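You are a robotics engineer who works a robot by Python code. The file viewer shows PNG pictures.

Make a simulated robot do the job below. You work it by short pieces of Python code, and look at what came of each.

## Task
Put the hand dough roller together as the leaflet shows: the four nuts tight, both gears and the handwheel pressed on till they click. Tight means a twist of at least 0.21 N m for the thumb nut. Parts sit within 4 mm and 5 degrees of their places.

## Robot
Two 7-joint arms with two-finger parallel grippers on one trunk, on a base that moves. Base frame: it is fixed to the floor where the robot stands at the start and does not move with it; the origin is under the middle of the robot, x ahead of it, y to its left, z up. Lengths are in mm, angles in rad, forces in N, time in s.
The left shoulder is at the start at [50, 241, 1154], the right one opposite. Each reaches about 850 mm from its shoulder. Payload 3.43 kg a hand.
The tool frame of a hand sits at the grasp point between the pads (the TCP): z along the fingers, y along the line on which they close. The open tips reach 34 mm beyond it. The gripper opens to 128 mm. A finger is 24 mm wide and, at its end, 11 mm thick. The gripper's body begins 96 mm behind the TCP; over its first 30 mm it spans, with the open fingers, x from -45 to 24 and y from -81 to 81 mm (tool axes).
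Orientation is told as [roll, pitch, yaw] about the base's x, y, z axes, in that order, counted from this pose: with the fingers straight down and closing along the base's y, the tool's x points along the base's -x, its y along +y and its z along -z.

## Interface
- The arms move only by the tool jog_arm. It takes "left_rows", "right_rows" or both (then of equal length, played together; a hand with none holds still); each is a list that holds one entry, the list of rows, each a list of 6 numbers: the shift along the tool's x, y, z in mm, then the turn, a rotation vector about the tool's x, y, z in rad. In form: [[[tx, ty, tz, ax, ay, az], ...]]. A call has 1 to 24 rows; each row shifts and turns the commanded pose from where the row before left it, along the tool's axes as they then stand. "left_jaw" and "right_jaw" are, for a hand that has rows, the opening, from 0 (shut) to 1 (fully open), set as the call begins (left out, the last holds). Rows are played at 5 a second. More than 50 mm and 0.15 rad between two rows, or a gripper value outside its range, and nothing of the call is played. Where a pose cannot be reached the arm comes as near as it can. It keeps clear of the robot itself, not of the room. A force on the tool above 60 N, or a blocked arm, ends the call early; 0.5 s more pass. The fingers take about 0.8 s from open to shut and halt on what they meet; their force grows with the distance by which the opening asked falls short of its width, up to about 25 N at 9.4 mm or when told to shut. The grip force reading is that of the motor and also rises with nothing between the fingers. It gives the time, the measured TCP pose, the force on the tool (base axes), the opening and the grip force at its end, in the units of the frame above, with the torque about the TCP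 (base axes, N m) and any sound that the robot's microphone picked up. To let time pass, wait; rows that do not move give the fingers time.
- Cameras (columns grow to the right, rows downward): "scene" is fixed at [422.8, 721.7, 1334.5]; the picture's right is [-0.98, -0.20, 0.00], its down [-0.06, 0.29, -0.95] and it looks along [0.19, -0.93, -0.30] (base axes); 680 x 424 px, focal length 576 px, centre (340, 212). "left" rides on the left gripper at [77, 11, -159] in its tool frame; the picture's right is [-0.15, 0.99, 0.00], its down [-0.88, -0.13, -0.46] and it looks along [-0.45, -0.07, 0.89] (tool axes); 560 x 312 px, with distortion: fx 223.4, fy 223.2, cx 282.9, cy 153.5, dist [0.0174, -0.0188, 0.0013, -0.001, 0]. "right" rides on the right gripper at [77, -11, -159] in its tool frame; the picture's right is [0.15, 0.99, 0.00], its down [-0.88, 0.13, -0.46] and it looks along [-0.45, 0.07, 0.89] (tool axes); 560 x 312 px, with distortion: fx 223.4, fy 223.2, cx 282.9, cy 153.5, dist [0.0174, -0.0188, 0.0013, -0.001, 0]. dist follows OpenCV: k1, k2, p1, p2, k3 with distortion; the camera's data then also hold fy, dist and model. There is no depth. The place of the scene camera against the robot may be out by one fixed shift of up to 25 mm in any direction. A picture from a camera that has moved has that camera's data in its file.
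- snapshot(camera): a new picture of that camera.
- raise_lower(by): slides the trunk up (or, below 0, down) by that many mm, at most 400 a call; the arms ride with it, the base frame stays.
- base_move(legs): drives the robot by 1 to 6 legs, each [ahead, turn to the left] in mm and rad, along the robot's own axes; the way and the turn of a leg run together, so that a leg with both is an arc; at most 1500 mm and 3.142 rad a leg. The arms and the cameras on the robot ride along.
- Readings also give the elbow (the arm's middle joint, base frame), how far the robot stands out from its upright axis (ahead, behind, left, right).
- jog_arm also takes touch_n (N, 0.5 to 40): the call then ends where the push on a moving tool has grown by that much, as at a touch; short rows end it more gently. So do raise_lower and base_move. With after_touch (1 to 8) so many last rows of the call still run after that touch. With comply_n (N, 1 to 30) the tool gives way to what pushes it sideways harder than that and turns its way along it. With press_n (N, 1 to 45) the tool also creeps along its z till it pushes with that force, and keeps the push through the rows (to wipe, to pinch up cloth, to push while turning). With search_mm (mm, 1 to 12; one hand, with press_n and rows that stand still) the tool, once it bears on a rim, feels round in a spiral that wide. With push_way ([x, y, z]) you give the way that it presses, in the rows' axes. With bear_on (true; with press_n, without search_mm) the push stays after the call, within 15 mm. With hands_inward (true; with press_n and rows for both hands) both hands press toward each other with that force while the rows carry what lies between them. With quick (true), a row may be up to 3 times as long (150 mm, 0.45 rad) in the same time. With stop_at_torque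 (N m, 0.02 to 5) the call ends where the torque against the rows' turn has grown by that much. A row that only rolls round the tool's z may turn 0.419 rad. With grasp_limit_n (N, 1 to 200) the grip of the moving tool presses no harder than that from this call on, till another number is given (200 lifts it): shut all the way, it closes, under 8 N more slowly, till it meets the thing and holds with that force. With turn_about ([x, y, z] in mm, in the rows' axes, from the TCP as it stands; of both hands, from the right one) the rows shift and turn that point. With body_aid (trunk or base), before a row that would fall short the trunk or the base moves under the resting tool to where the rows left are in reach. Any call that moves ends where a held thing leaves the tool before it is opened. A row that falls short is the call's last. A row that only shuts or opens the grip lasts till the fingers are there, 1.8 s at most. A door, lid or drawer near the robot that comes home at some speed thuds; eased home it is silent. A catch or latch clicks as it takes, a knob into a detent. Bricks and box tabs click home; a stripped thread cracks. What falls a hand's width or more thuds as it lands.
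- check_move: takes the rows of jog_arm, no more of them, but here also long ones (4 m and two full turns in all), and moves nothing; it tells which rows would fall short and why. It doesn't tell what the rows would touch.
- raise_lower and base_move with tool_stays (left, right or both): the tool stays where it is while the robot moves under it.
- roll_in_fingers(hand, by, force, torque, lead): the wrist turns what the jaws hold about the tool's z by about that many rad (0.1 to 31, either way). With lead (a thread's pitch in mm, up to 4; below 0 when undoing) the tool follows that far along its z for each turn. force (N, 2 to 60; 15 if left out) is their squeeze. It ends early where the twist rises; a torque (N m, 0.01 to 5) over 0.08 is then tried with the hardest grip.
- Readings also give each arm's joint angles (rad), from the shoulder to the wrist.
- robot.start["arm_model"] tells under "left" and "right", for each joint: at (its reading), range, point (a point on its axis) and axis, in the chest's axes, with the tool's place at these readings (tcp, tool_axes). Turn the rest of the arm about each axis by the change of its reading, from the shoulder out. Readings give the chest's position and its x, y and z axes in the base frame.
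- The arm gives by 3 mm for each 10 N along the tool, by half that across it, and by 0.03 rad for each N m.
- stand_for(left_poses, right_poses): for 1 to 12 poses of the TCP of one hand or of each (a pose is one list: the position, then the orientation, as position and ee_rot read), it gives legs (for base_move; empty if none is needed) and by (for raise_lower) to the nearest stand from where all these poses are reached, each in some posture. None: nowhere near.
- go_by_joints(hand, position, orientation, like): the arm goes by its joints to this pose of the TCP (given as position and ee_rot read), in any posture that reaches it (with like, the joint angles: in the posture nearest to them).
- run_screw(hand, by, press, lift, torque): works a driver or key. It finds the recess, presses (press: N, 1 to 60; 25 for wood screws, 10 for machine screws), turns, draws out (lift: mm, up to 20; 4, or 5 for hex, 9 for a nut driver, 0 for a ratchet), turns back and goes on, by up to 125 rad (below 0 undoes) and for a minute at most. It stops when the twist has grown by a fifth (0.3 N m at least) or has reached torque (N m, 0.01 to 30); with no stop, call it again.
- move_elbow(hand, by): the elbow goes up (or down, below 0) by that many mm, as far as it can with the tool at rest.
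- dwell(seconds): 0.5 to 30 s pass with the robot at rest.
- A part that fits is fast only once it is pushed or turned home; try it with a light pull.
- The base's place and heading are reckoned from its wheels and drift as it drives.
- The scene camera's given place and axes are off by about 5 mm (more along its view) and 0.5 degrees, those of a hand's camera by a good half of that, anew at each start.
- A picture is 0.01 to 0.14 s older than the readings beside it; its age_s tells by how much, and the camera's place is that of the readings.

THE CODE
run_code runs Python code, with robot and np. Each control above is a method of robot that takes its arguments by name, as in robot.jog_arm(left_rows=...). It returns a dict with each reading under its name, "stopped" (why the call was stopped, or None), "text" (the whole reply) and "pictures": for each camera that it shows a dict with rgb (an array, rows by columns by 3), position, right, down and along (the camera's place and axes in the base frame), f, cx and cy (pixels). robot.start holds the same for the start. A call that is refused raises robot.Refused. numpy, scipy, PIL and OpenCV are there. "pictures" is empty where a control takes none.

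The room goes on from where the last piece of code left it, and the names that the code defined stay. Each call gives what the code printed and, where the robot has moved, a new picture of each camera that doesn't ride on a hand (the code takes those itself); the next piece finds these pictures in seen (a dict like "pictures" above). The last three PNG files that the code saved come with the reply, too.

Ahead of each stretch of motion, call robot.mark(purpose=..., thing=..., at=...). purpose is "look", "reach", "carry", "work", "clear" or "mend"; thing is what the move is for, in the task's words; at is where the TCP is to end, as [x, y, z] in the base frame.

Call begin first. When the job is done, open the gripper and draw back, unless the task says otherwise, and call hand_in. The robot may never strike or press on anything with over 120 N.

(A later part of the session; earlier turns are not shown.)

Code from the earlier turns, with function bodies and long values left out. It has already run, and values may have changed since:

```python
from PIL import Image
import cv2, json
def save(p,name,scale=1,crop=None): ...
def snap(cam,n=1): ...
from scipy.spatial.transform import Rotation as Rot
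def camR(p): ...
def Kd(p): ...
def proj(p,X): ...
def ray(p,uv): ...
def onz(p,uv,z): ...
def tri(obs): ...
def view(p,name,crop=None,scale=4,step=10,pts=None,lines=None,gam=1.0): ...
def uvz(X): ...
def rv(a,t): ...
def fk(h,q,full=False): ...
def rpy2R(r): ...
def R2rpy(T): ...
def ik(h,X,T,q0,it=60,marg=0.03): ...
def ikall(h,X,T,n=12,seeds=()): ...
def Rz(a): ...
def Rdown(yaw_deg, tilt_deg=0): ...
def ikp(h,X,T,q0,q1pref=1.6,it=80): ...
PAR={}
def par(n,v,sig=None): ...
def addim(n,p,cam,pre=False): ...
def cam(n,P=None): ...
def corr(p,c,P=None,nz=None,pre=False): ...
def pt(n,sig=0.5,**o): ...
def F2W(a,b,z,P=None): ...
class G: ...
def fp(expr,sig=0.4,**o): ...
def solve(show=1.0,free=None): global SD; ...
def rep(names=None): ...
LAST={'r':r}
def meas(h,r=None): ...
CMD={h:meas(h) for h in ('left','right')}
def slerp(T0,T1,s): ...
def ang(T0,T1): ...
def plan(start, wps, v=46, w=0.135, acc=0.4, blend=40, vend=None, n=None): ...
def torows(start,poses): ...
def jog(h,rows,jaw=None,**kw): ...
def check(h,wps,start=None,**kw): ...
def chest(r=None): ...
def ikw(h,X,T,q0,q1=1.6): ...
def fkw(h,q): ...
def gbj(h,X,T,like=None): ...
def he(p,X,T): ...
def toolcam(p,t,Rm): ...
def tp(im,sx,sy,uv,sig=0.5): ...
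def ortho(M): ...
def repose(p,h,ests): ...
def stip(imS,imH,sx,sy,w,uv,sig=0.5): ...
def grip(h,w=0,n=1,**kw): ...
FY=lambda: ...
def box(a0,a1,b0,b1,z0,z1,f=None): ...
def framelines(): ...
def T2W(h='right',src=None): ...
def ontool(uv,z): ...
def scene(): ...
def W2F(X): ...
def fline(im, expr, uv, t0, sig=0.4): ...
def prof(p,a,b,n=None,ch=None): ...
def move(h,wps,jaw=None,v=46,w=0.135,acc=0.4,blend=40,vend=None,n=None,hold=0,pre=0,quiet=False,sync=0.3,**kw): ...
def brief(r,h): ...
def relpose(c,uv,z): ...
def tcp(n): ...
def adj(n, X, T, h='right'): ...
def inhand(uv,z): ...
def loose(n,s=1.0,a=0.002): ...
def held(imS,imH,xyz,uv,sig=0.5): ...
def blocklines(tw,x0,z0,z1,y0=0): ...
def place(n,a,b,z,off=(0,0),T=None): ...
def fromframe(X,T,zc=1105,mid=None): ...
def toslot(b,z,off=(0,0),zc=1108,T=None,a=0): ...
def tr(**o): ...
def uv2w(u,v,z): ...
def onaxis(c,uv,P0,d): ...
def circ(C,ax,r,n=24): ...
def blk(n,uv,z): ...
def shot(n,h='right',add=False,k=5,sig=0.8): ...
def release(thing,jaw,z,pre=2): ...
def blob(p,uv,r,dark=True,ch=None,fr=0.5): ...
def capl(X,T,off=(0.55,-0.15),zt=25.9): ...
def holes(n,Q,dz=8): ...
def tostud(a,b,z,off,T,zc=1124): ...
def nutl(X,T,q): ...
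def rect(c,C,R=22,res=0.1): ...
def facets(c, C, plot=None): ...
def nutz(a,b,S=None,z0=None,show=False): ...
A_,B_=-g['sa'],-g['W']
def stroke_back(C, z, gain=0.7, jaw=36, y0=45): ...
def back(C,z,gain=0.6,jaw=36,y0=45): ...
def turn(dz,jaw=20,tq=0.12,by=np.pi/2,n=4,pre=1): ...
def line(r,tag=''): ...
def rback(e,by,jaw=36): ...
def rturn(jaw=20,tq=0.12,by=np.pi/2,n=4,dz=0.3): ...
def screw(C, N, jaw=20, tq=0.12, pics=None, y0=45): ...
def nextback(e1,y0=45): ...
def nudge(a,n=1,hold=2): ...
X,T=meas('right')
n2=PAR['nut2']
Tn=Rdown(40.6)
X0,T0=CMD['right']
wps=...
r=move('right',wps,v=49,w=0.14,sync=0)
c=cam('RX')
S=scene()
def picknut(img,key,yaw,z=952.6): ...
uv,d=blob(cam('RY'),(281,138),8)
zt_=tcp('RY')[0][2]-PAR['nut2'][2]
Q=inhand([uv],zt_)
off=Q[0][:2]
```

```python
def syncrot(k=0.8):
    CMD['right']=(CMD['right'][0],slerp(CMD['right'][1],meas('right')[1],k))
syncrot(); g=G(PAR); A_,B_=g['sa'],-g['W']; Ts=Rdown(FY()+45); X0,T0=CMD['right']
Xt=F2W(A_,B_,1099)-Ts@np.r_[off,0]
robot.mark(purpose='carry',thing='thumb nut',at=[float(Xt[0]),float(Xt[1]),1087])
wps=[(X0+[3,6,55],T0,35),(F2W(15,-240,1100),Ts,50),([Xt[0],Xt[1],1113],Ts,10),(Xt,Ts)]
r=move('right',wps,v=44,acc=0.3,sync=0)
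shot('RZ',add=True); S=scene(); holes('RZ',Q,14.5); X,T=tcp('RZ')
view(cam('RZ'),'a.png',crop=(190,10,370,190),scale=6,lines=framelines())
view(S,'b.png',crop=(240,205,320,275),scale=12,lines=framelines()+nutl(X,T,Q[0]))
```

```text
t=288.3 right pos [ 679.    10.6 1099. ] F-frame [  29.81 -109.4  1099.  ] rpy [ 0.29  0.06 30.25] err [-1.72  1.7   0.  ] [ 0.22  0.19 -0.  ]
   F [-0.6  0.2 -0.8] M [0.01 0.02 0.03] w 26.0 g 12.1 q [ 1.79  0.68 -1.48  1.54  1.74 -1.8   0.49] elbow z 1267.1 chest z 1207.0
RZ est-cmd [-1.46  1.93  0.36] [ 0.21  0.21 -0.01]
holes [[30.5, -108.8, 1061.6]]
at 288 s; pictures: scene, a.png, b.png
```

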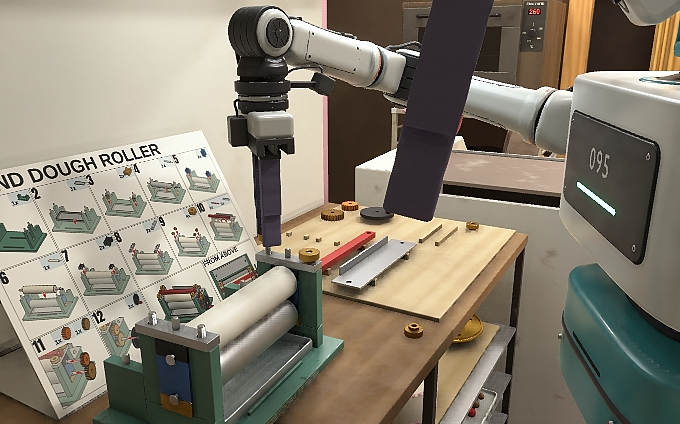

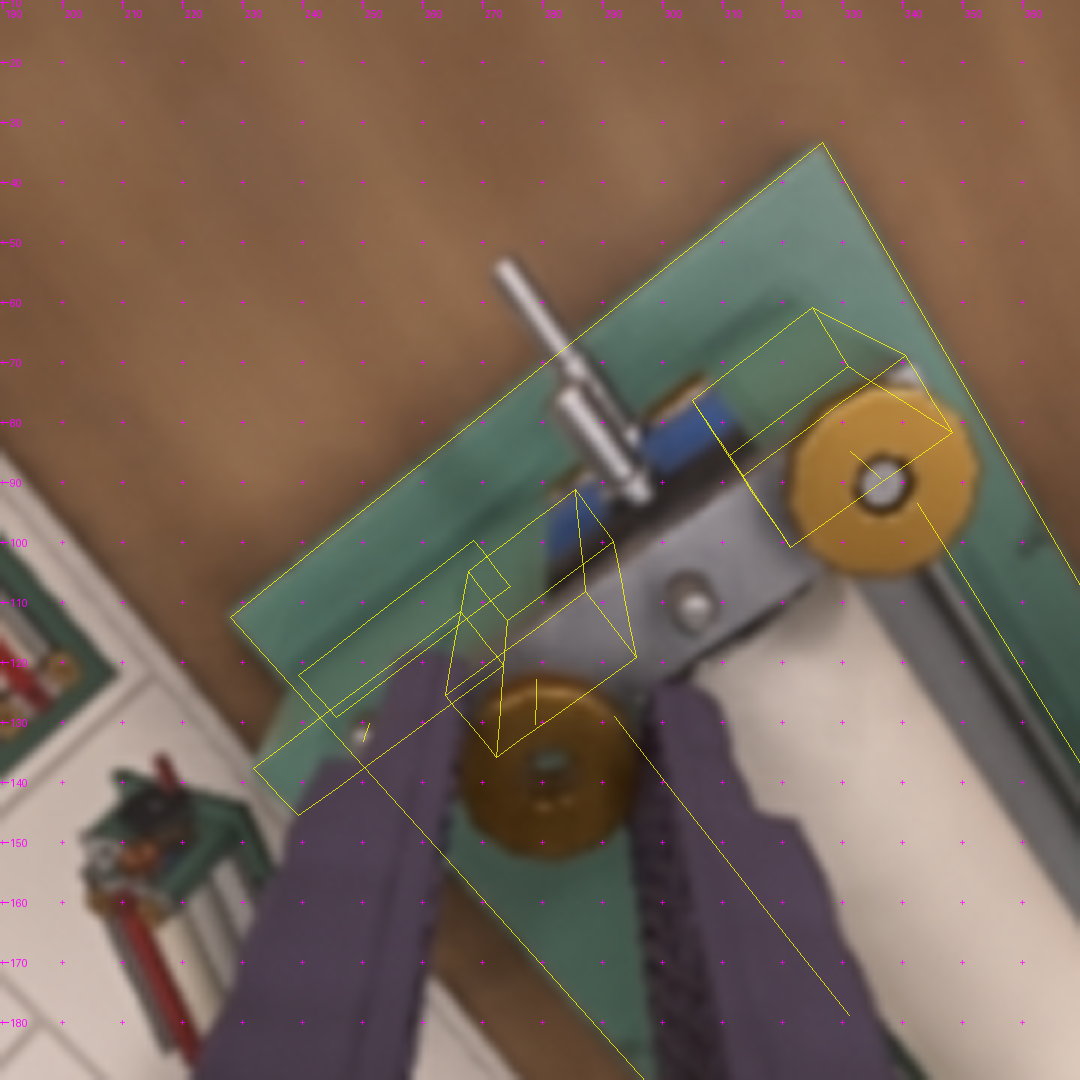

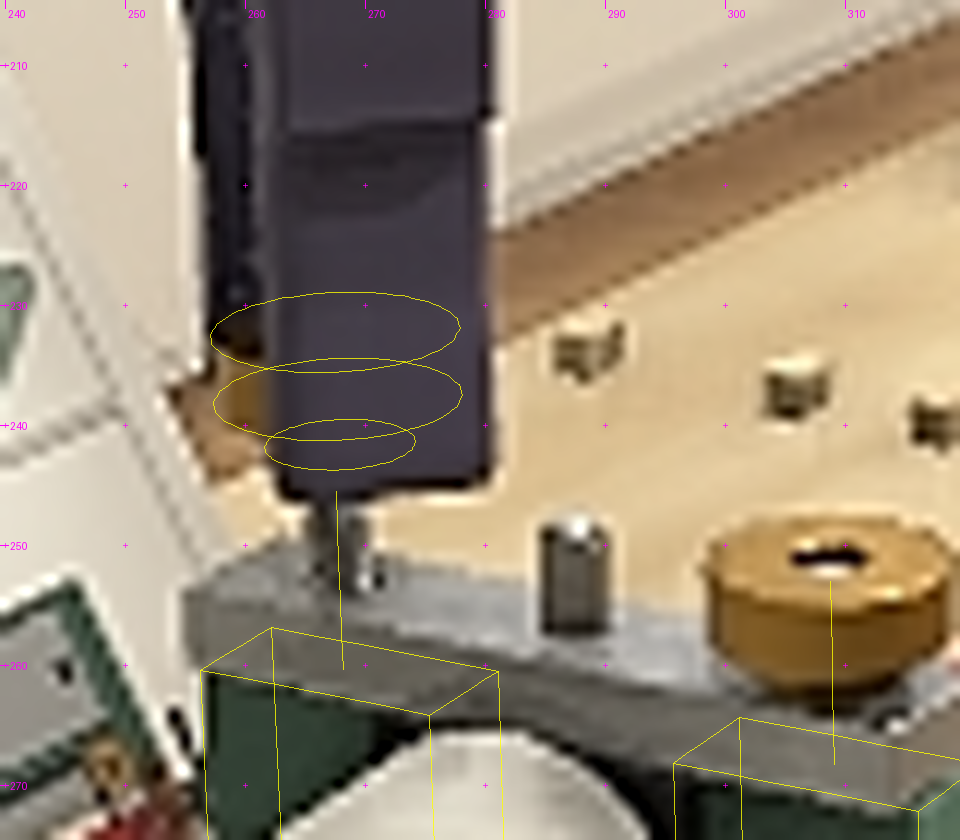

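```python
fp('(a0,-Bh,zb)',0.5,RZ=(326.8,33.3)); fp('(a1,-Bh,zb)',0.6,RZ=(227.8,112.6)); fp('(-sa,-W,zst)',0.4,RZ=(336.7,90.0))
solve(1.5); g=G(PAR); holes('RZ',Q,14.5)
def lowernut(img,a,b,z0=1096.5,k=0.9):
    Xt,Tt=place(img,a,b,z0,off,Ts); print(Xt-CMD['right'][0])
    Xt[:2]=CMD['right'][0][:2]+k*(Xt-CMD['right'][0])[:2]
    Xe=Xt.copy(); Xe[2]-=(z0-1083)
    return move('right',[(Xt,Tt,0.3),(Xe,Tt)],v=1.5,sync=0,touch_n=3.5)
r=lowernut('RZ',A_,B_)
shot('Sa',add=True); S=scene(); holes('Sa',Q,14.5); X,T=tcp('Sa')
view(cam('Sa'),'c.png',crop=(245,100,320,175),scale=12)
```

```text
rms 0.2798610984958944
holes [[30.5, -109.1, 1061.4]]
[ 1.31 -1.22 -2.52]
t=291.3 right pos [ 680.7   10.4 1088.2] F-frame [  31.51 -109.19 1088.2 ] rpy [-0.23  0.06 30.25] err [-0.03  1.06  0.  ] [-0.03  0.12 -0.  ]
   F [ 1.   0.2 -0.1] M [0.02 0.01 0.02] w 25.4 g 10.2 q [ 1.77  0.68 -1.49  1.56  1.72 -1.78  0.49] elbow z 1258.8 chest z 1206.9
   >> stopped in row 13 (right hand): the force on the tool changed by as much as was asked; the commanded pose now lies on the row's line, as far along as the tool got
Sa est-cmd [-0.19  0.68 -0.32] [-0.04  0.12  0.02]
holes [[31.9, -109.3, 1050.3]]
at 291 s; pictures: scene, c.png
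```

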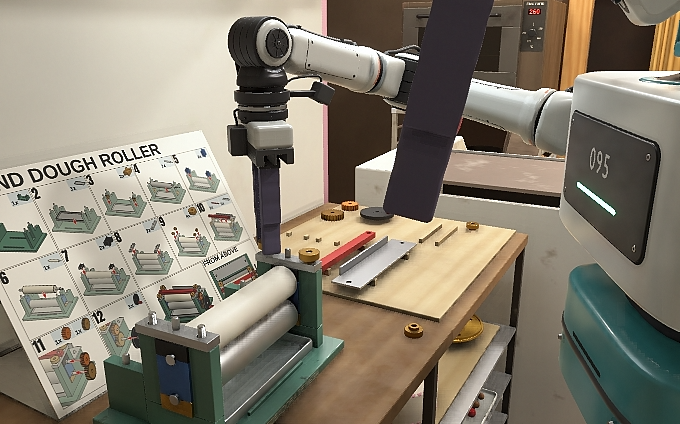

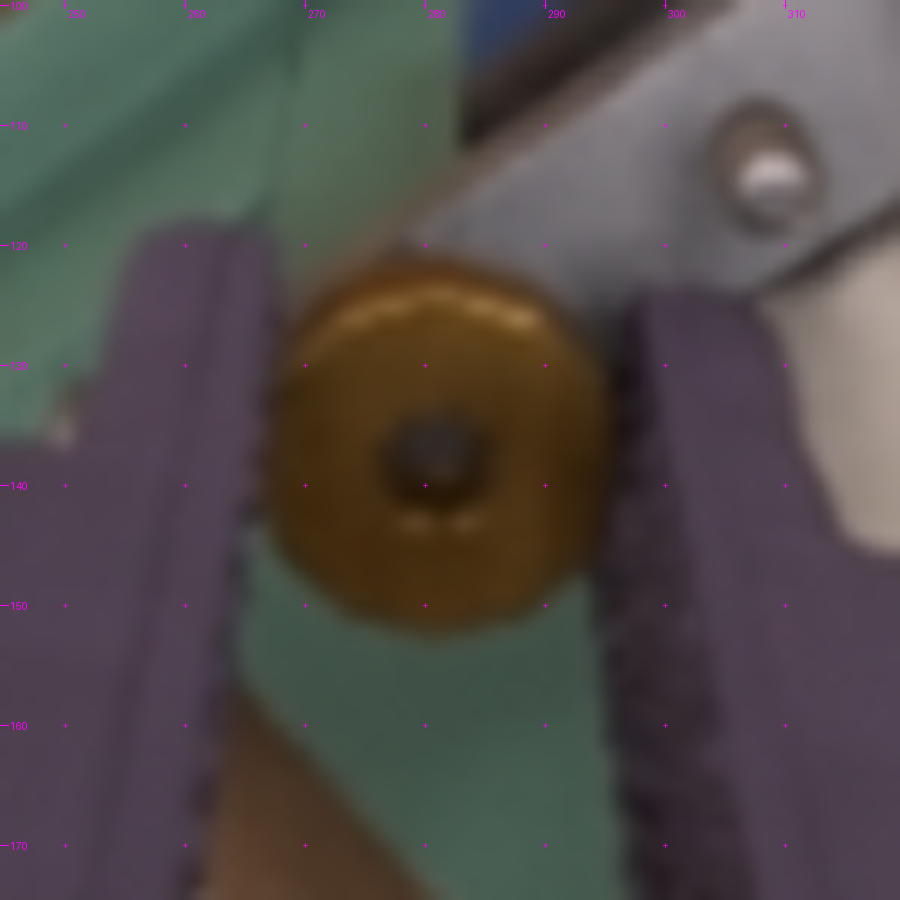

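```python
def rturn(jaw=20,tq=0.12,by=np.pi/2,n=4,dz=0.3):
    pre=[[0.]*6] if LAST['r']['right_width']>29 else []
    return jog('right',pre+[[0,0,dz/n,0,0,by/n]]*n,jaw,stop_at_torque=tq,grasp_limit_n=200)
def screw(C,N,jaw=20,tq=0.12,pics=None,y0=45):
    for i in range(N):
        e1=C-meas('right')[0]
        r=rturn(jaw,tq); line(r,'turn %d'%i)
        if pics is not None: pics.append(scene()['rgb'])
        F=np.array(r['right_contact_force'])
        if r['stopped'] or np.linalg.norm(F)>14 or i==N-1 or r['right_width']<22: return r,e1
        r=nextback(e1,y0)
        if r['stopped'] or np.linalg.norm(r['right_contact_force'])>5 or np.linalg.norm((C-meas('right')[0])[:2])>3.5: line(r,'   back'); return r,None
def strip(pics,crop,name='a.png',sc=5):
    x0,y0,x1,y1=crop; ims=[cv2.resize(p[y0:y1,x0:x1],None,fx=sc,fy=sc,interpolation=cv2.INTER_CUBIC) for p in pics]
    while len(ims)%7: ims.append(ims[0]*0)
    Image.fromarray(np.vstack([np.hstack(ims[i:i+7]) for i in range(0,len(ims),7)])).save(name)
C=F2W(A_,B_+0.6,1084.0); robot.mark(purpose='work',thing='thumb nut',at=[float(x) for x in C])
pics=[]; r,e1=screw(C,22,pics=pics); strip(pics,(250,228,284,263))
```

```text
turn 0 t=292.8 [  31.4 -108.1 1087.3] yaw -45.2 F [0.5 1.9 0. ] M [0.05, -0.02, 0.03] w 25.6 g 14.6 elb 1270.3  
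turn 1 t=296.5 [  32.3 -109.3 1083.3] yaw -44.8 F [-2.9  1.6 -0.4] M [0.04, 0.04, 0.02] w 25.9 g 14.8 elb 1268.4  
turn 2 t=300.3 [  32.5 -108.7 1082.7] yaw -45.1 F [-2.   1.9  0.4] M [0.04, 0.03, 0.02] w 25.4 g 14.9 elb 1269.4  
turn 3 t=304.0 [  32.3 -109.3 1084.1] yaw -44.8 F [ 0.5 -1.1  2.8] M [0.02, 0.0, 0.03] w 25.5 g 14.6 elb 1267.1  
turn 4 t=307.8 [  31.8 -110.  1084.7] yaw -45.2 F [-0.2 -1.9  3. ] M [-0.04, 0.02, 0.02] w 25.4 g 14.6 elb 1267.7  
turn 5 t=311.6 [  33.2 -110.1 1084.2] yaw -45.0 F [-0.5 -2.8  0.7] M [-0.08, -0.06, 0.02] w 25.3 g 14.6 elb 1265.6  
turn 6 t=315.3 [  33.  -109.9 1084.5] yaw -45.0 F [-2.5 -1.4 -0.5] M [0.01, 0.06, 0.06] w 25.4 g 14.5 elb 1262.7  
turn 7 t=319.0 [  32.3 -109.3 1082.5] yaw -44.9 F [0.3 0.4 0.7] M [0.01, -0.06, 0.01] w 25.3 g 14.8 elb 1266.6  
turn 8 t=322.8 [  33.1 -109.6 1083.4] yaw -45.1 F [-1.9 -0.2 -0.2] M [-0.02, 0.01, 0.03] w 25.0 g 14.9 elb 1266.2  
turn 9 t=326.5 [  32.7 -109.2 1083.4] yaw -44.8 F [-0.6 -0.6  2.8] M [0.04, 0.05, 0.02] w 25.2 g 15.4 elb 1264.2  
turn 10 t=330.1 [  32.3 -109.  1081.9] yaw -45.0 F [-0.6  0.2 -0.1] M [-0.01, -0.03, 0.01] w 25.5 g 14.8 elb 1262.9  
turn 11 t=333.8 [  31.7 -110.  1083.7] yaw -45.1 F [-0.6  1.4 -0.1] M [0.0, 0.07, 0.06] w 25.6 g 15.2 elb 1264.4  
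turn 12 t=337.4 [  30.4 -108.5 1082.6] yaw -45.2 F [ 0.4 -0.1  1. ] M [-0.11, 0.05, 0.0] w 25.6 g 15.4 elb 1265.4  
turn 13 t=341.1 [  33.3 -110.5 1083.7] yaw -44.9 F [ 0.2 -1.7  0. ] M [-0.13, 0.02, 0.01] w 25.5 g 14.8 elb 1263.7  
turn 14 t=344.9 [  32.4 -109.8 1084.9] yaw -45.0 F [ 1.   2.3 -0.1] M [0.04, 0.01, 0.05] w 25.4 g 14.7 elb 1264.7  
turn 15 t=349.0 [  31.3 -108.1 1082.3] yaw -44.7 F [-0.1 -0.1  0.2] M [-0.03, 0.14, 0.01] w 25.3 g 14.8 elb 1257.3  
turn 16 t=352.4 [  32.2 -109.4 1083.3] yaw 32.7 F [ 0.7 -0.6 -0.1] M [0.03, 0.0, -0.09] w 25.7 g 16.0 elb 1252.3 stopped in row 3 (right hand): the torque grew by the amount asked; the commanded pose is now the measured one
at 352 s; pictures: scene, a.png
```

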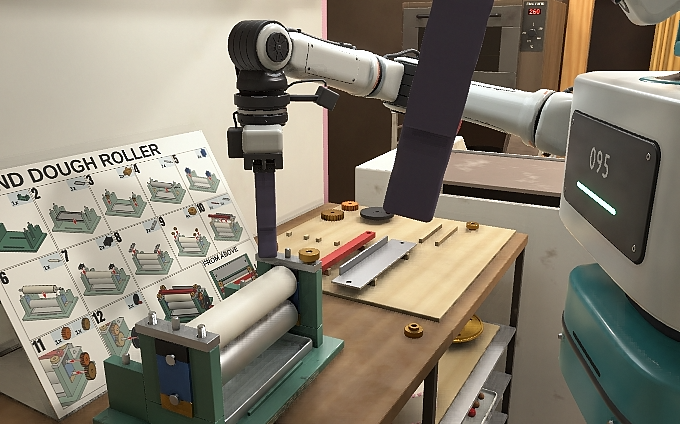

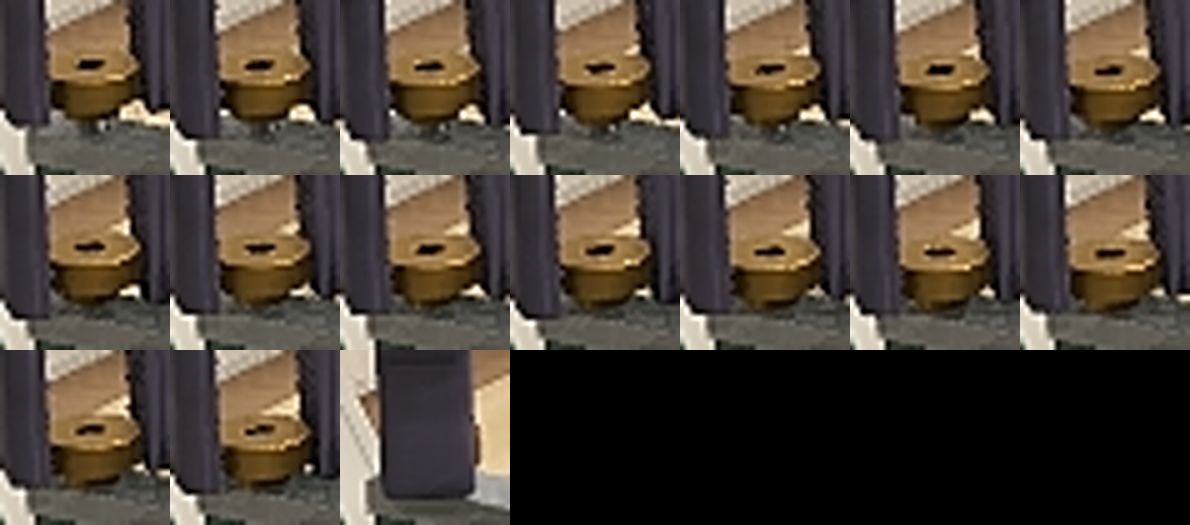

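```python
def tighten(first=0.08):
    r=nudge(first,n=2)
    for i in range(6):
        m=r['right_moment'][2]
        if m>=0.32: break
        r=nudge(0.05 if m<0.15 else 0.03)
    return r
r=tighten()
```

```text
nudge 0.080 t=353.2 [  32.3 -109.4 1083.3] yaw 28.7 F [ 2.9 -0.4 -0.2] M [-0.01, -0.04, 0.18] w 25.3 g 23.5 elb 1252.0  
nudge 0.030 t=353.9 [  32.1 -109.5 1083.3] yaw 27.2 F [ 0.7 -0.9  0.1] M [-0.01, 0.02, 0.27] w 25.3 g 23.2 elb 1254.1  
nudge 0.030 t=355.4 [  32.2 -109.5 1083.3] yaw 25.4 F [-1.   0.2 -2.9] M [0.17, -0.05, 0.19] w 25.6 g 23.4 elb 1258.4  
nudge 0.030 t=356.0 [  32.3 -109.5 1083.3] yaw 23.9 F [ 0.2 -0.1  0.4] M [-0.07, -0.04, 0.34] w 25.6 g 23.4 elb 1258.4
at 356 s; pictures: scene
```

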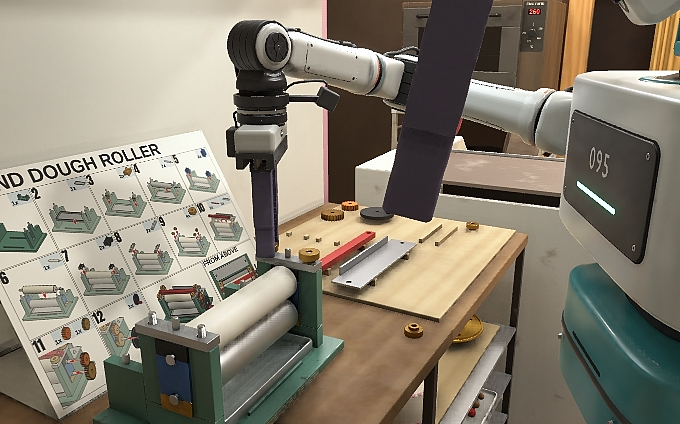

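```python
X,T=meas('right'); CMD['right']=(X,T@Rot.from_rotvec([0,0,0.010]).as_matrix())
r=release('thumb nut',38,1112,pre=1)
n1=PAR['nut1']; print(facets(cam('RX'),n1)); Tn=Rdown(37); X0,T0=CMD['right']
robot.mark(purpose='reach',thing='thumb nut',at=[float(n1[0]),float(n1[1]),953])
wps=[(F2W(5,-180,1118),slerp(T0,Tn,0.2),40),([n1[0]+25,n1[1]+45,1050],Tn,50),([n1[0],n1[1],1008],Tn,25),([n1[0],n1[1],975],Tn)]
r=move('right',wps,v=49,w=0.14,sync=0)
shot('Sb',add=True); c=cam('Sb'); S=scene()
view(c,'a.png',crop=(200,70,360,190),scale=6,pts=[PAR[k] for k in ['nut1']])
facets(c,PAR['nut1']); view(S,'b.png',crop=(245,225,335,280),scale=12,lines=nutl(F2W(A_,B_,1058.5),Rdown(0),np.zeros(3))[:1])
g=G(PAR)
for yw in (45,-45):
    print(check('right',[(F2W(0,-100,1120),Rdown(30)),(F2W(g['sa'],g['W'],1115),Rdown(FY()+45)),(F2W(g['sa'],g['W'],1083),Rdown(FY()+yw))]))
```

```text
r 13.44 centre -0.10 -0.48 amp 0.10 flats normal 8.2
8.24543852378231
t=361.8 right pos [ 389.7 -533.4  974.4] F-frame [-111.46 -709.15  974.4 ] rpy [-0.06 -0.06 36.78] err [-0.47  2.4  -0.6 ] [-0.01 -0.08 -0.22]
   F [0.2 0.5 0. ] M [0.03 0.03 0.03] w 38.3 g 0.1 q [ 1.46  2.1  -1.54  1.48  1.64 -1.51 -1.15] elbow z 1229.7 chest z 1208.7
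Sb est-cmd [-1.33  1.53 -0.63] [ 0.03 -0.18 -0.2 ]
r 13.77 centre -0.15 -0.09 amp 0.10 flats normal 7.3
22 rows: every row is in reach
{'stopped': None, 'text': 'every row is in reach', 'every row is in reach': '', 'pictures': {}}
32 rows: every row is in reach
{'stopped': None, 'text': 'every row is in reach', 'every row is in reach': '', 'pictures': {}}
at 362 s; pictures: scene, a.png, b.png
```

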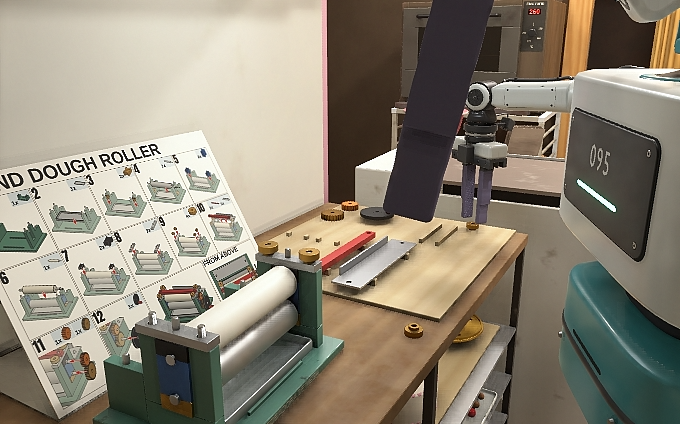

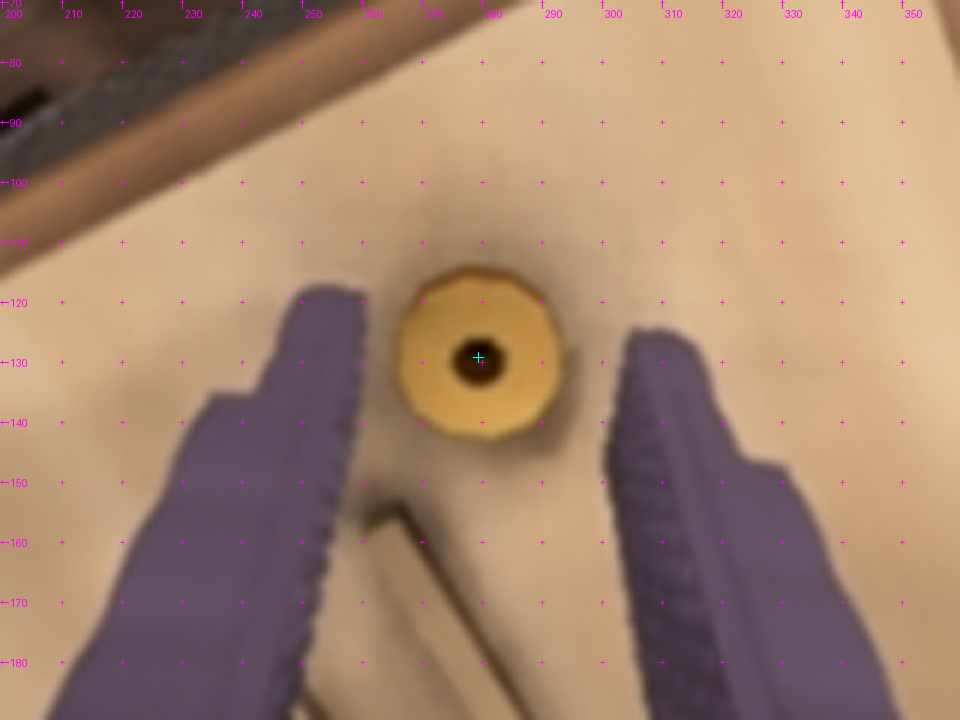

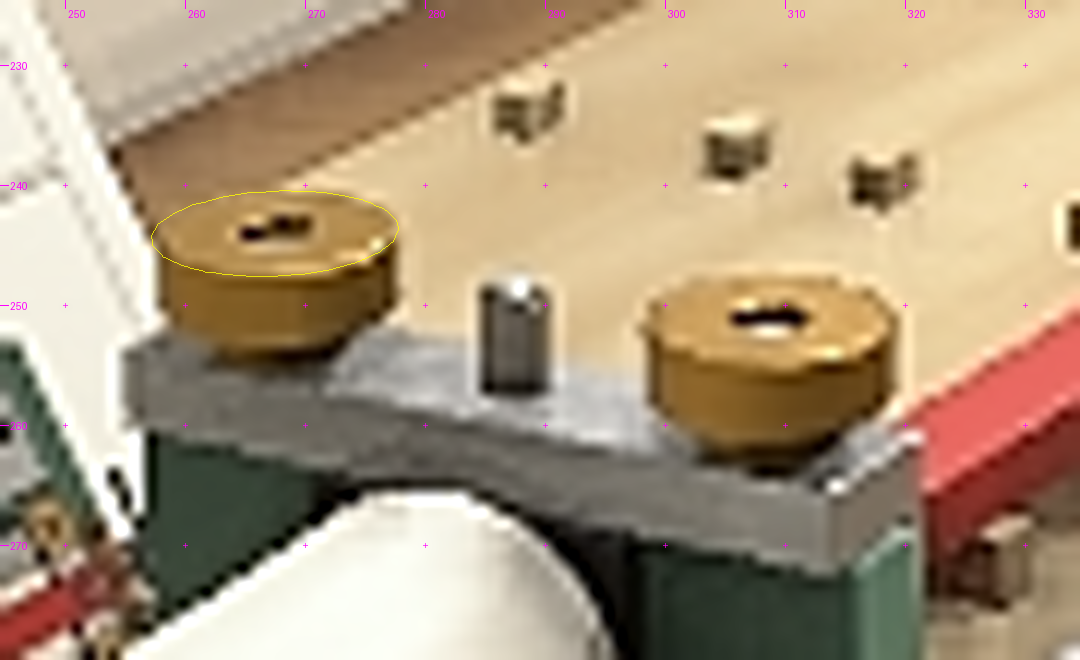

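```python
pt('nut1',0.4,Sb=blob(c,(279.5,129.8),8)[0]); solve(1.5); print(PAR['nut1'],PAR['n_Sb'])
picknut('Sb','nut1',37.3)
shot('Sc'); uv,d=blob(cam('Sc'),(281,138),8); zt_=tcp('Sc')[0][2]-PAR['nut1'][2]; Q=inhand([uv],zt_); off=Q[0][:2]; print(uv,d)
assert abs(off[0])<2 and 21<zt_<24.5 and 25<LAST['r']['right_width']<28
syncrot(); g=G(PAR); A_,B_=g['sa'],g['W']; Ts=Rdown(FY()+45); X0,T0=CMD['right']
Xt=F2W(A_,B_,1099.5)-Ts@np.r_[off,0]
robot.mark(purpose='carry',thing='thumb nut',at=[float(Xt[0]),float(Xt[1]),1087])
wps=[(X0+[3,6,55],T0,35),(F2W(-15,-230,1112),Ts,60),([Xt[0],Xt[1],1116],Ts,12),(Xt,Ts)]
r=move('right',wps,v=46,acc=0.3,sync=0)
shot('Sd',add=True); S=scene(); holes('Sd',Q,14.5); X,T=tcp('Sd')
view(cam('Sd'),'a.png',crop=(200,10,380,190),scale=6,lines=framelines())
view(S,'b.png',crop=(115,260,225,360),scale=9,lines=framelines()+nutl(X,T,Q[0]))
```

```text
rms 0.2794993947266854
[ 390.24 -535.7   930.22] [-0.28 -0.2  -0.13 -0.    0.   -0.  ]
corr [  1.42  -0.92 -21.76]
t=363.5 right pos [ 390.  -533.6  952.5] F-frame [-111.15 -709.26  952.5 ] rpy [-0.29 -0.4  37.18] err [-0.52  1.9  -0.23] [ 0.04 -0.65 -0.29]
   F [ 0.3 -0.9  1.4] M [0.01 0.06 0.03] w 38.3 g 0.0 q [ 1.46  2.1  -1.61  1.47  1.64 -1.44 -1.16] elbow z 1222.0 chest z 1208.7
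t=364.9 right pos [ 388.9 -533.   952.3] F-frame [-112.37 -708.96  952.3 ] rpy [-0.06 -0.17 37.18] err [-1.62  2.5  -0.43] [ 0.08 -0.33 -0.29]
   F [ 0.4 -0.5  2.3] M [-0.01  0.02 -0.02] w 25.4 g 10.7 q [ 1.46  2.09 -1.61  1.47  1.64 -1.45 -1.16] elbow z 1223.7 chest z 1208.7
Sc est-cmd [-1.58  2.07 -0.74] [ 0.06 -0.28 -0.26]
in hand [[1.0, 0.2, 21.8]] mean [ 0.98  0.2  21.81]
[281.34 137.68] 9.281304485280522
t=370.0 right pos [ 740.1  222.  1099.7] F-frame [  35.09  110.56 1099.7 ] rpy [-0.11 -0.06 30.14] err [ 2.01 -0.56  0.2 ] [-0.07 -0.11 -0.12]
   F [ 0.1  0.  -0.4] M [ 0.    0.02 -0.02] w 25.4 g 10.8 q [ 1.79 -0.12 -1.52  0.59  1.67 -1.77  0.32] elbow z 1277.2 chest z 1206.9
Sd est-cmd [ 1.54 -1.31  1.02] [-0.08 -0.11 -0.08]
holes [[33.7, 109.3, 1064.0]]
at 370 s; pictures: scene, a.png, b.png
```

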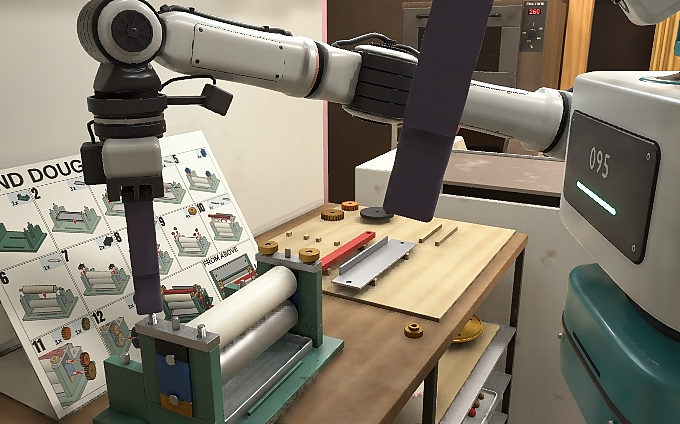

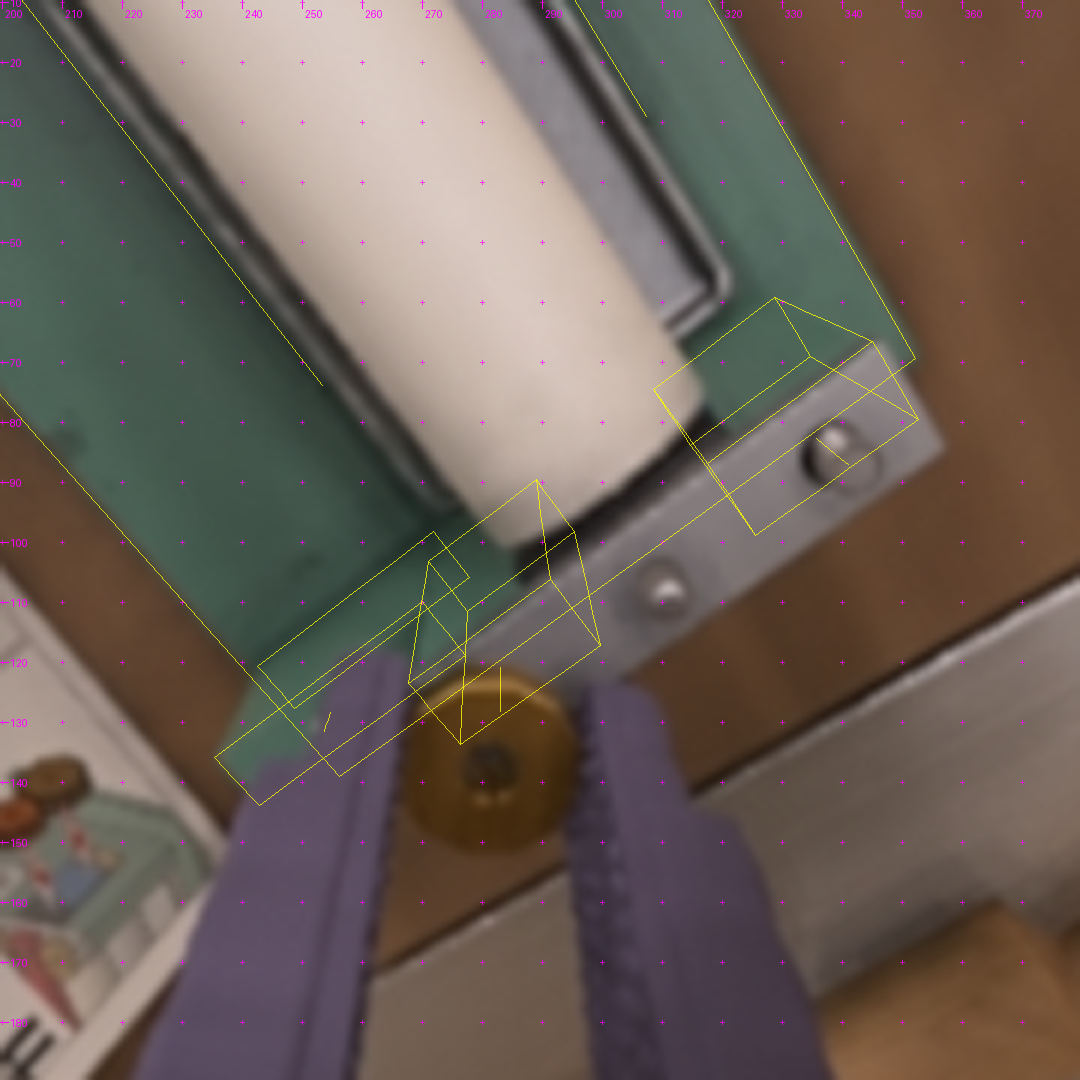

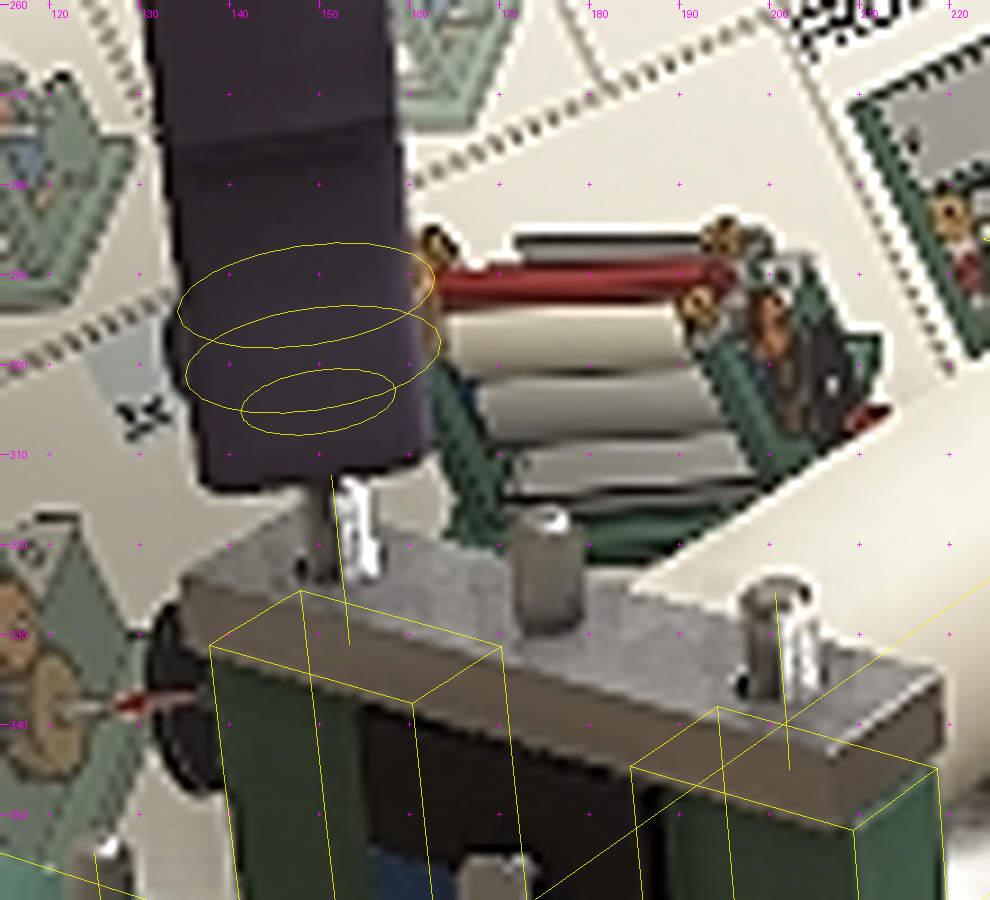

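```python
fp('(a0,Bh,zb)',0.6,Sd=(352.2,69.4)); fp('(-sa,W,zst)',0.7,Sd=(341.4,87.4))
solve(1.5); g=G(PAR); holes('Sd',Q,14.5)
r=lowernut('Sd',A_,B_,z0=1095.5)
shot('Se',add=True); S=scene(); holes('Se',Q,14.5); X,T=tcp('Se')
view(cam('Se'),'c.png',crop=(245,100,320,175),scale=12)
```

```text
rms 0.2791094515902989
holes [[33.8, 109.1, 1063.9]]
[-1.24  1.26 -4.75]
t=373.0 right pos [ 737.3  222.5 1085.2] F-frame [  32.27  110.31 1085.2 ] rpy [-0.17  0.06 30.31] err [-0.91 -0.15  0.  ] [-0.25 -0.13 -0.01]
   F [-0.6  0.2 -0.4] M [0.   0.01 0.03] w 25.4 g 10.5 q [ 1.76 -0.1  -1.51  0.64  1.66 -1.75  0.35] elbow z 1267.8 chest z 1206.8
   >> stopped in row 13 (right hand): the force on the tool changed by as much as was asked; the commanded pose now lies on the row's line, as far along as the tool got
Se est-cmd [-0.83  0.04  0.38] [-0.19 -0.12 -0.02]
holes [[31.7, 109.9, 1049.2]]
at 373 s; pictures: scene, c.png
```

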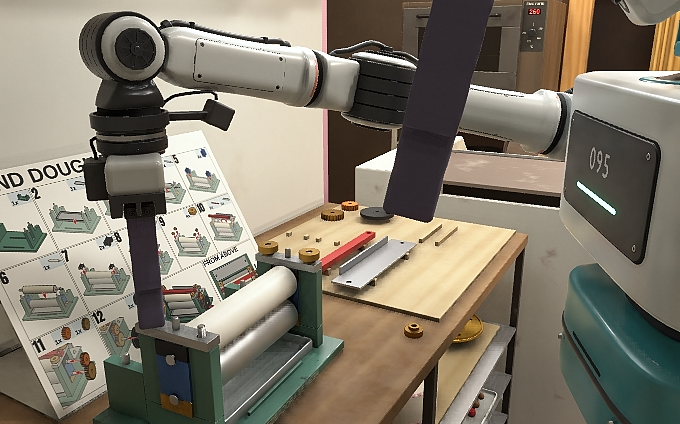

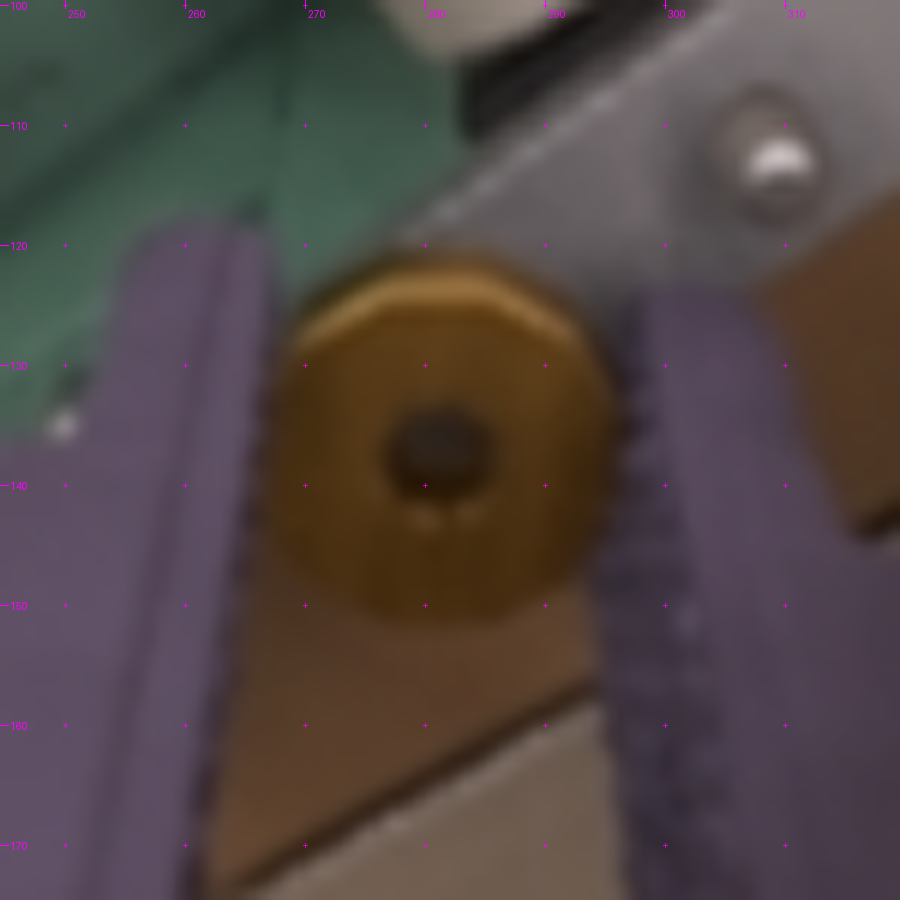

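```python
C=F2W(A_,B_+0.4,1084.0); robot.mark(purpose='work',thing='thumb nut',at=[float(x) for x in C])
pics=[]; r,e1=screw(C,22,pics=pics); strip(pics,(128,292,176,337),sc=4)
```

```text
turn 0 t=374.2 [  32.8  110.7 1085.1] yaw -44.8 F [-0.6 -2.4 -0.2] M [-0.06, -0.01, 0.03] w 25.5 g 14.5 elb 1268.1  
turn 1 t=378.0 [  32.9  110.  1084.4] yaw -45.4 F [-0.9 -4.7  0.6] M [-0.04, -0.03, 0.04] w 25.4 g 14.7 elb 1264.3  
turn 2 t=382.1 [  33.3  109.8 1083.9] yaw -44.8 F [-3.6 -2.3  1.5] M [-0.05, 0.05, 0.02] w 25.3 g 14.9 elb 1262.5  
turn 3 t=386.6 [  33.1  111.2 1082.8] yaw -45.1 F [-1.  -1.9 -1.3] M [0.05, -0.04, -0.05] w 25.6 g 15.0 elb 1258.9  
turn 4 t=391.0 [  33.2  111.1 1083.1] yaw -44.8 F [2.3 0.9 0.1] M [0.03, 0.05, 0.05] w 25.5 g 14.7 elb 1261.0  
turn 5 t=394.8 [  31.6  111.4 1083.8] yaw -45.2 F [0.6 1.9 0.2] M [0.0, 0.06, 0.04] w 25.5 g 14.9 elb 1261.4  
turn 6 t=398.6 [  33.3  110.  1081.9] yaw -45.0 F [2.3 2.7 0. ] M [-0.05, 0.03, 0.02] w 25.2 g 14.6 elb 1256.6  
turn 7 t=402.8 [  31.8  110.4 1083.4] yaw -45.0 F [-0.8 -1.   0.2] M [0.03, -0.06, 0.03] w 25.4 g 14.6 elb 1252.4  
turn 8 t=406.5 [  31.8  110.2 1084. ] yaw -44.8 F [ 1.2 -1.2  0.7] M [-0.01, 0.0, 0.03] w 25.5 g 15.4 elb 1254.0  
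turn 9 t=410.2 [  32.9  110.6 1084.3] yaw -45.4 F [ 0.9 -0.4  2.4] M [-0.01, 0.03, 0.04] w 25.4 g 14.8 elb 1255.7  
turn 10 t=414.1 [  32.7  109.3 1083.3] yaw -44.7 F [-1.9 -1.4 -0.6] M [-0.02, -0.02, -0.02] w 25.4 g 14.8 elb 1256.4  
turn 11 t=418.1 [  32.9  110.6 1084. ] yaw -45.3 F [0.  3.7 0.5] M [-0.01, -0.06, 0.04] w 25.5 g 15.0 elb 1252.5  
turn 12 t=422.2 [  32.8  110.2 1082.1] yaw -44.7 F [-1.   0.5 -0.2] M [-0.01, -0.04, -0.02] w 25.3 g 14.2 elb 1254.4  
turn 13 t=426.0 [  32.2  110.7 1085.3] yaw -45.0 F [ 0.  -3.4  0.2] M [-0.04, -0.04, 0.05] w 25.5 g 15.0 elb 1258.2  
turn 14 t=429.8 [  32.1  111.1 1085.5] yaw -45.6 F [ 3.4 -1.6  2.9] M [-0.06, 0.03, 0.06] w 25.4 g 14.6 elb 1258.5  
turn 15 t=434.3 [  32.5  110.3 1082.9] yaw -44.6 F [ 0.   0.8 -0.3] M [0.02, 0.0, 0.07] w 25.5 g 15.0 elb 1254.4  
turn 16 t=437.7 [  33.4  110.3 1082. ] yaw 37.0 F [2.5 0.8 0. ] M [0.04, -0.04, -0.07] w 25.5 g 13.3 elb 1253.3 stopped in row 3 (right hand): the torque grew by the amount asked; the commanded pose is now the measured one
at 438 s; pictures: scene, a.png
```

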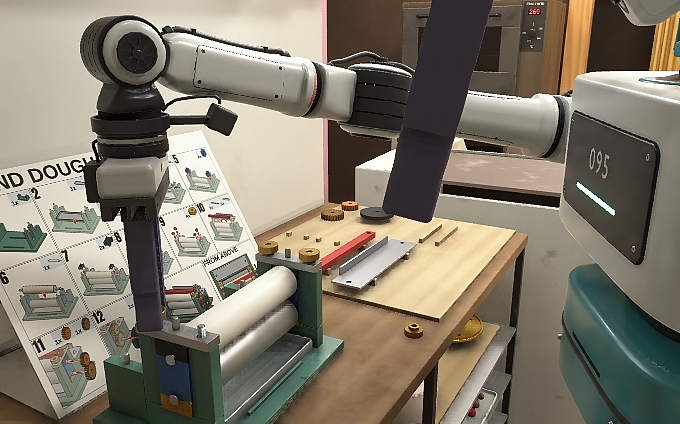

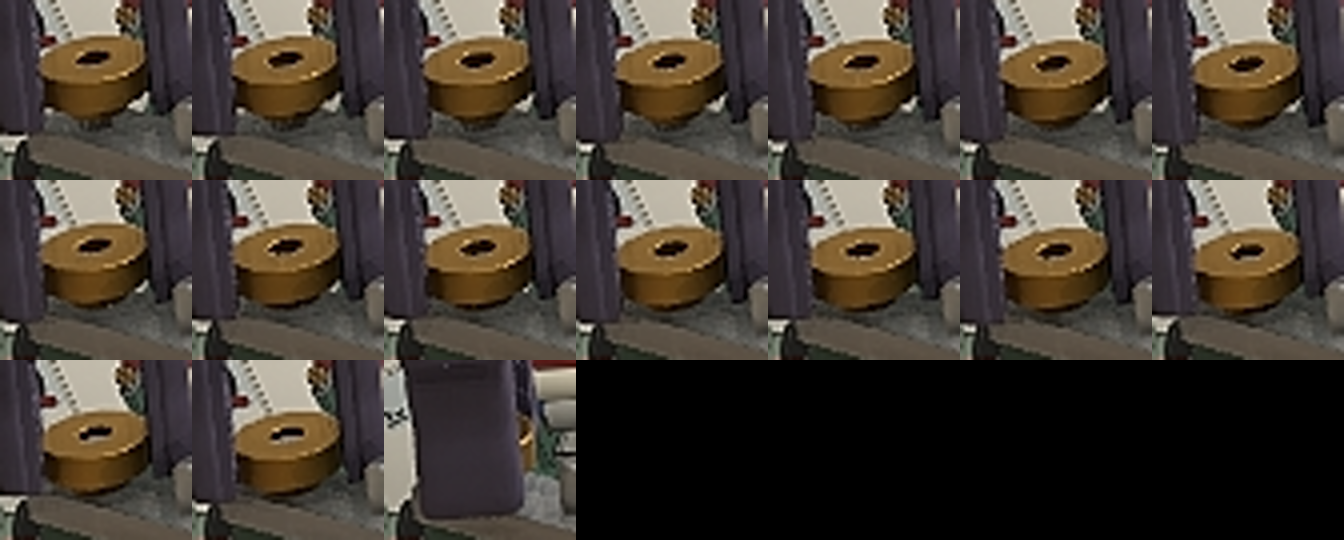

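```python
r=tighten(0.12)
```

```text
nudge 0.120 t=438.5 [  33.   110.  1081.9] yaw 30.7 F [ 1.4  1.1 -0.4] M [-0.23, 0.03, 0.23] w 25.4 g 24.1 elb 1255.1  
nudge 0.030 t=439.2 [  31.8  110.5 1083.4] yaw 29.0 F [2.3 1.  0. ] M [-0.18, 0.01, 0.27] w 25.4 g 24.6 elb 1253.1  
nudge 0.030 t=439.9 [  31.8  110.5 1083.4] yaw 27.5 F [ 1.1 -0.3 -0.2] M [0.04, 0.11, 0.21] w 25.4 g 24.9 elb 1253.1  
nudge 0.030 t=440.6 [  31.8  110.5 1083.4] yaw 25.9 F [-0.1  0.9  0.7] M [0.18, -0.09, 0.37] w 25.4 g 24.4 elb 1253.1  
at 441 s; pictures: scene
```

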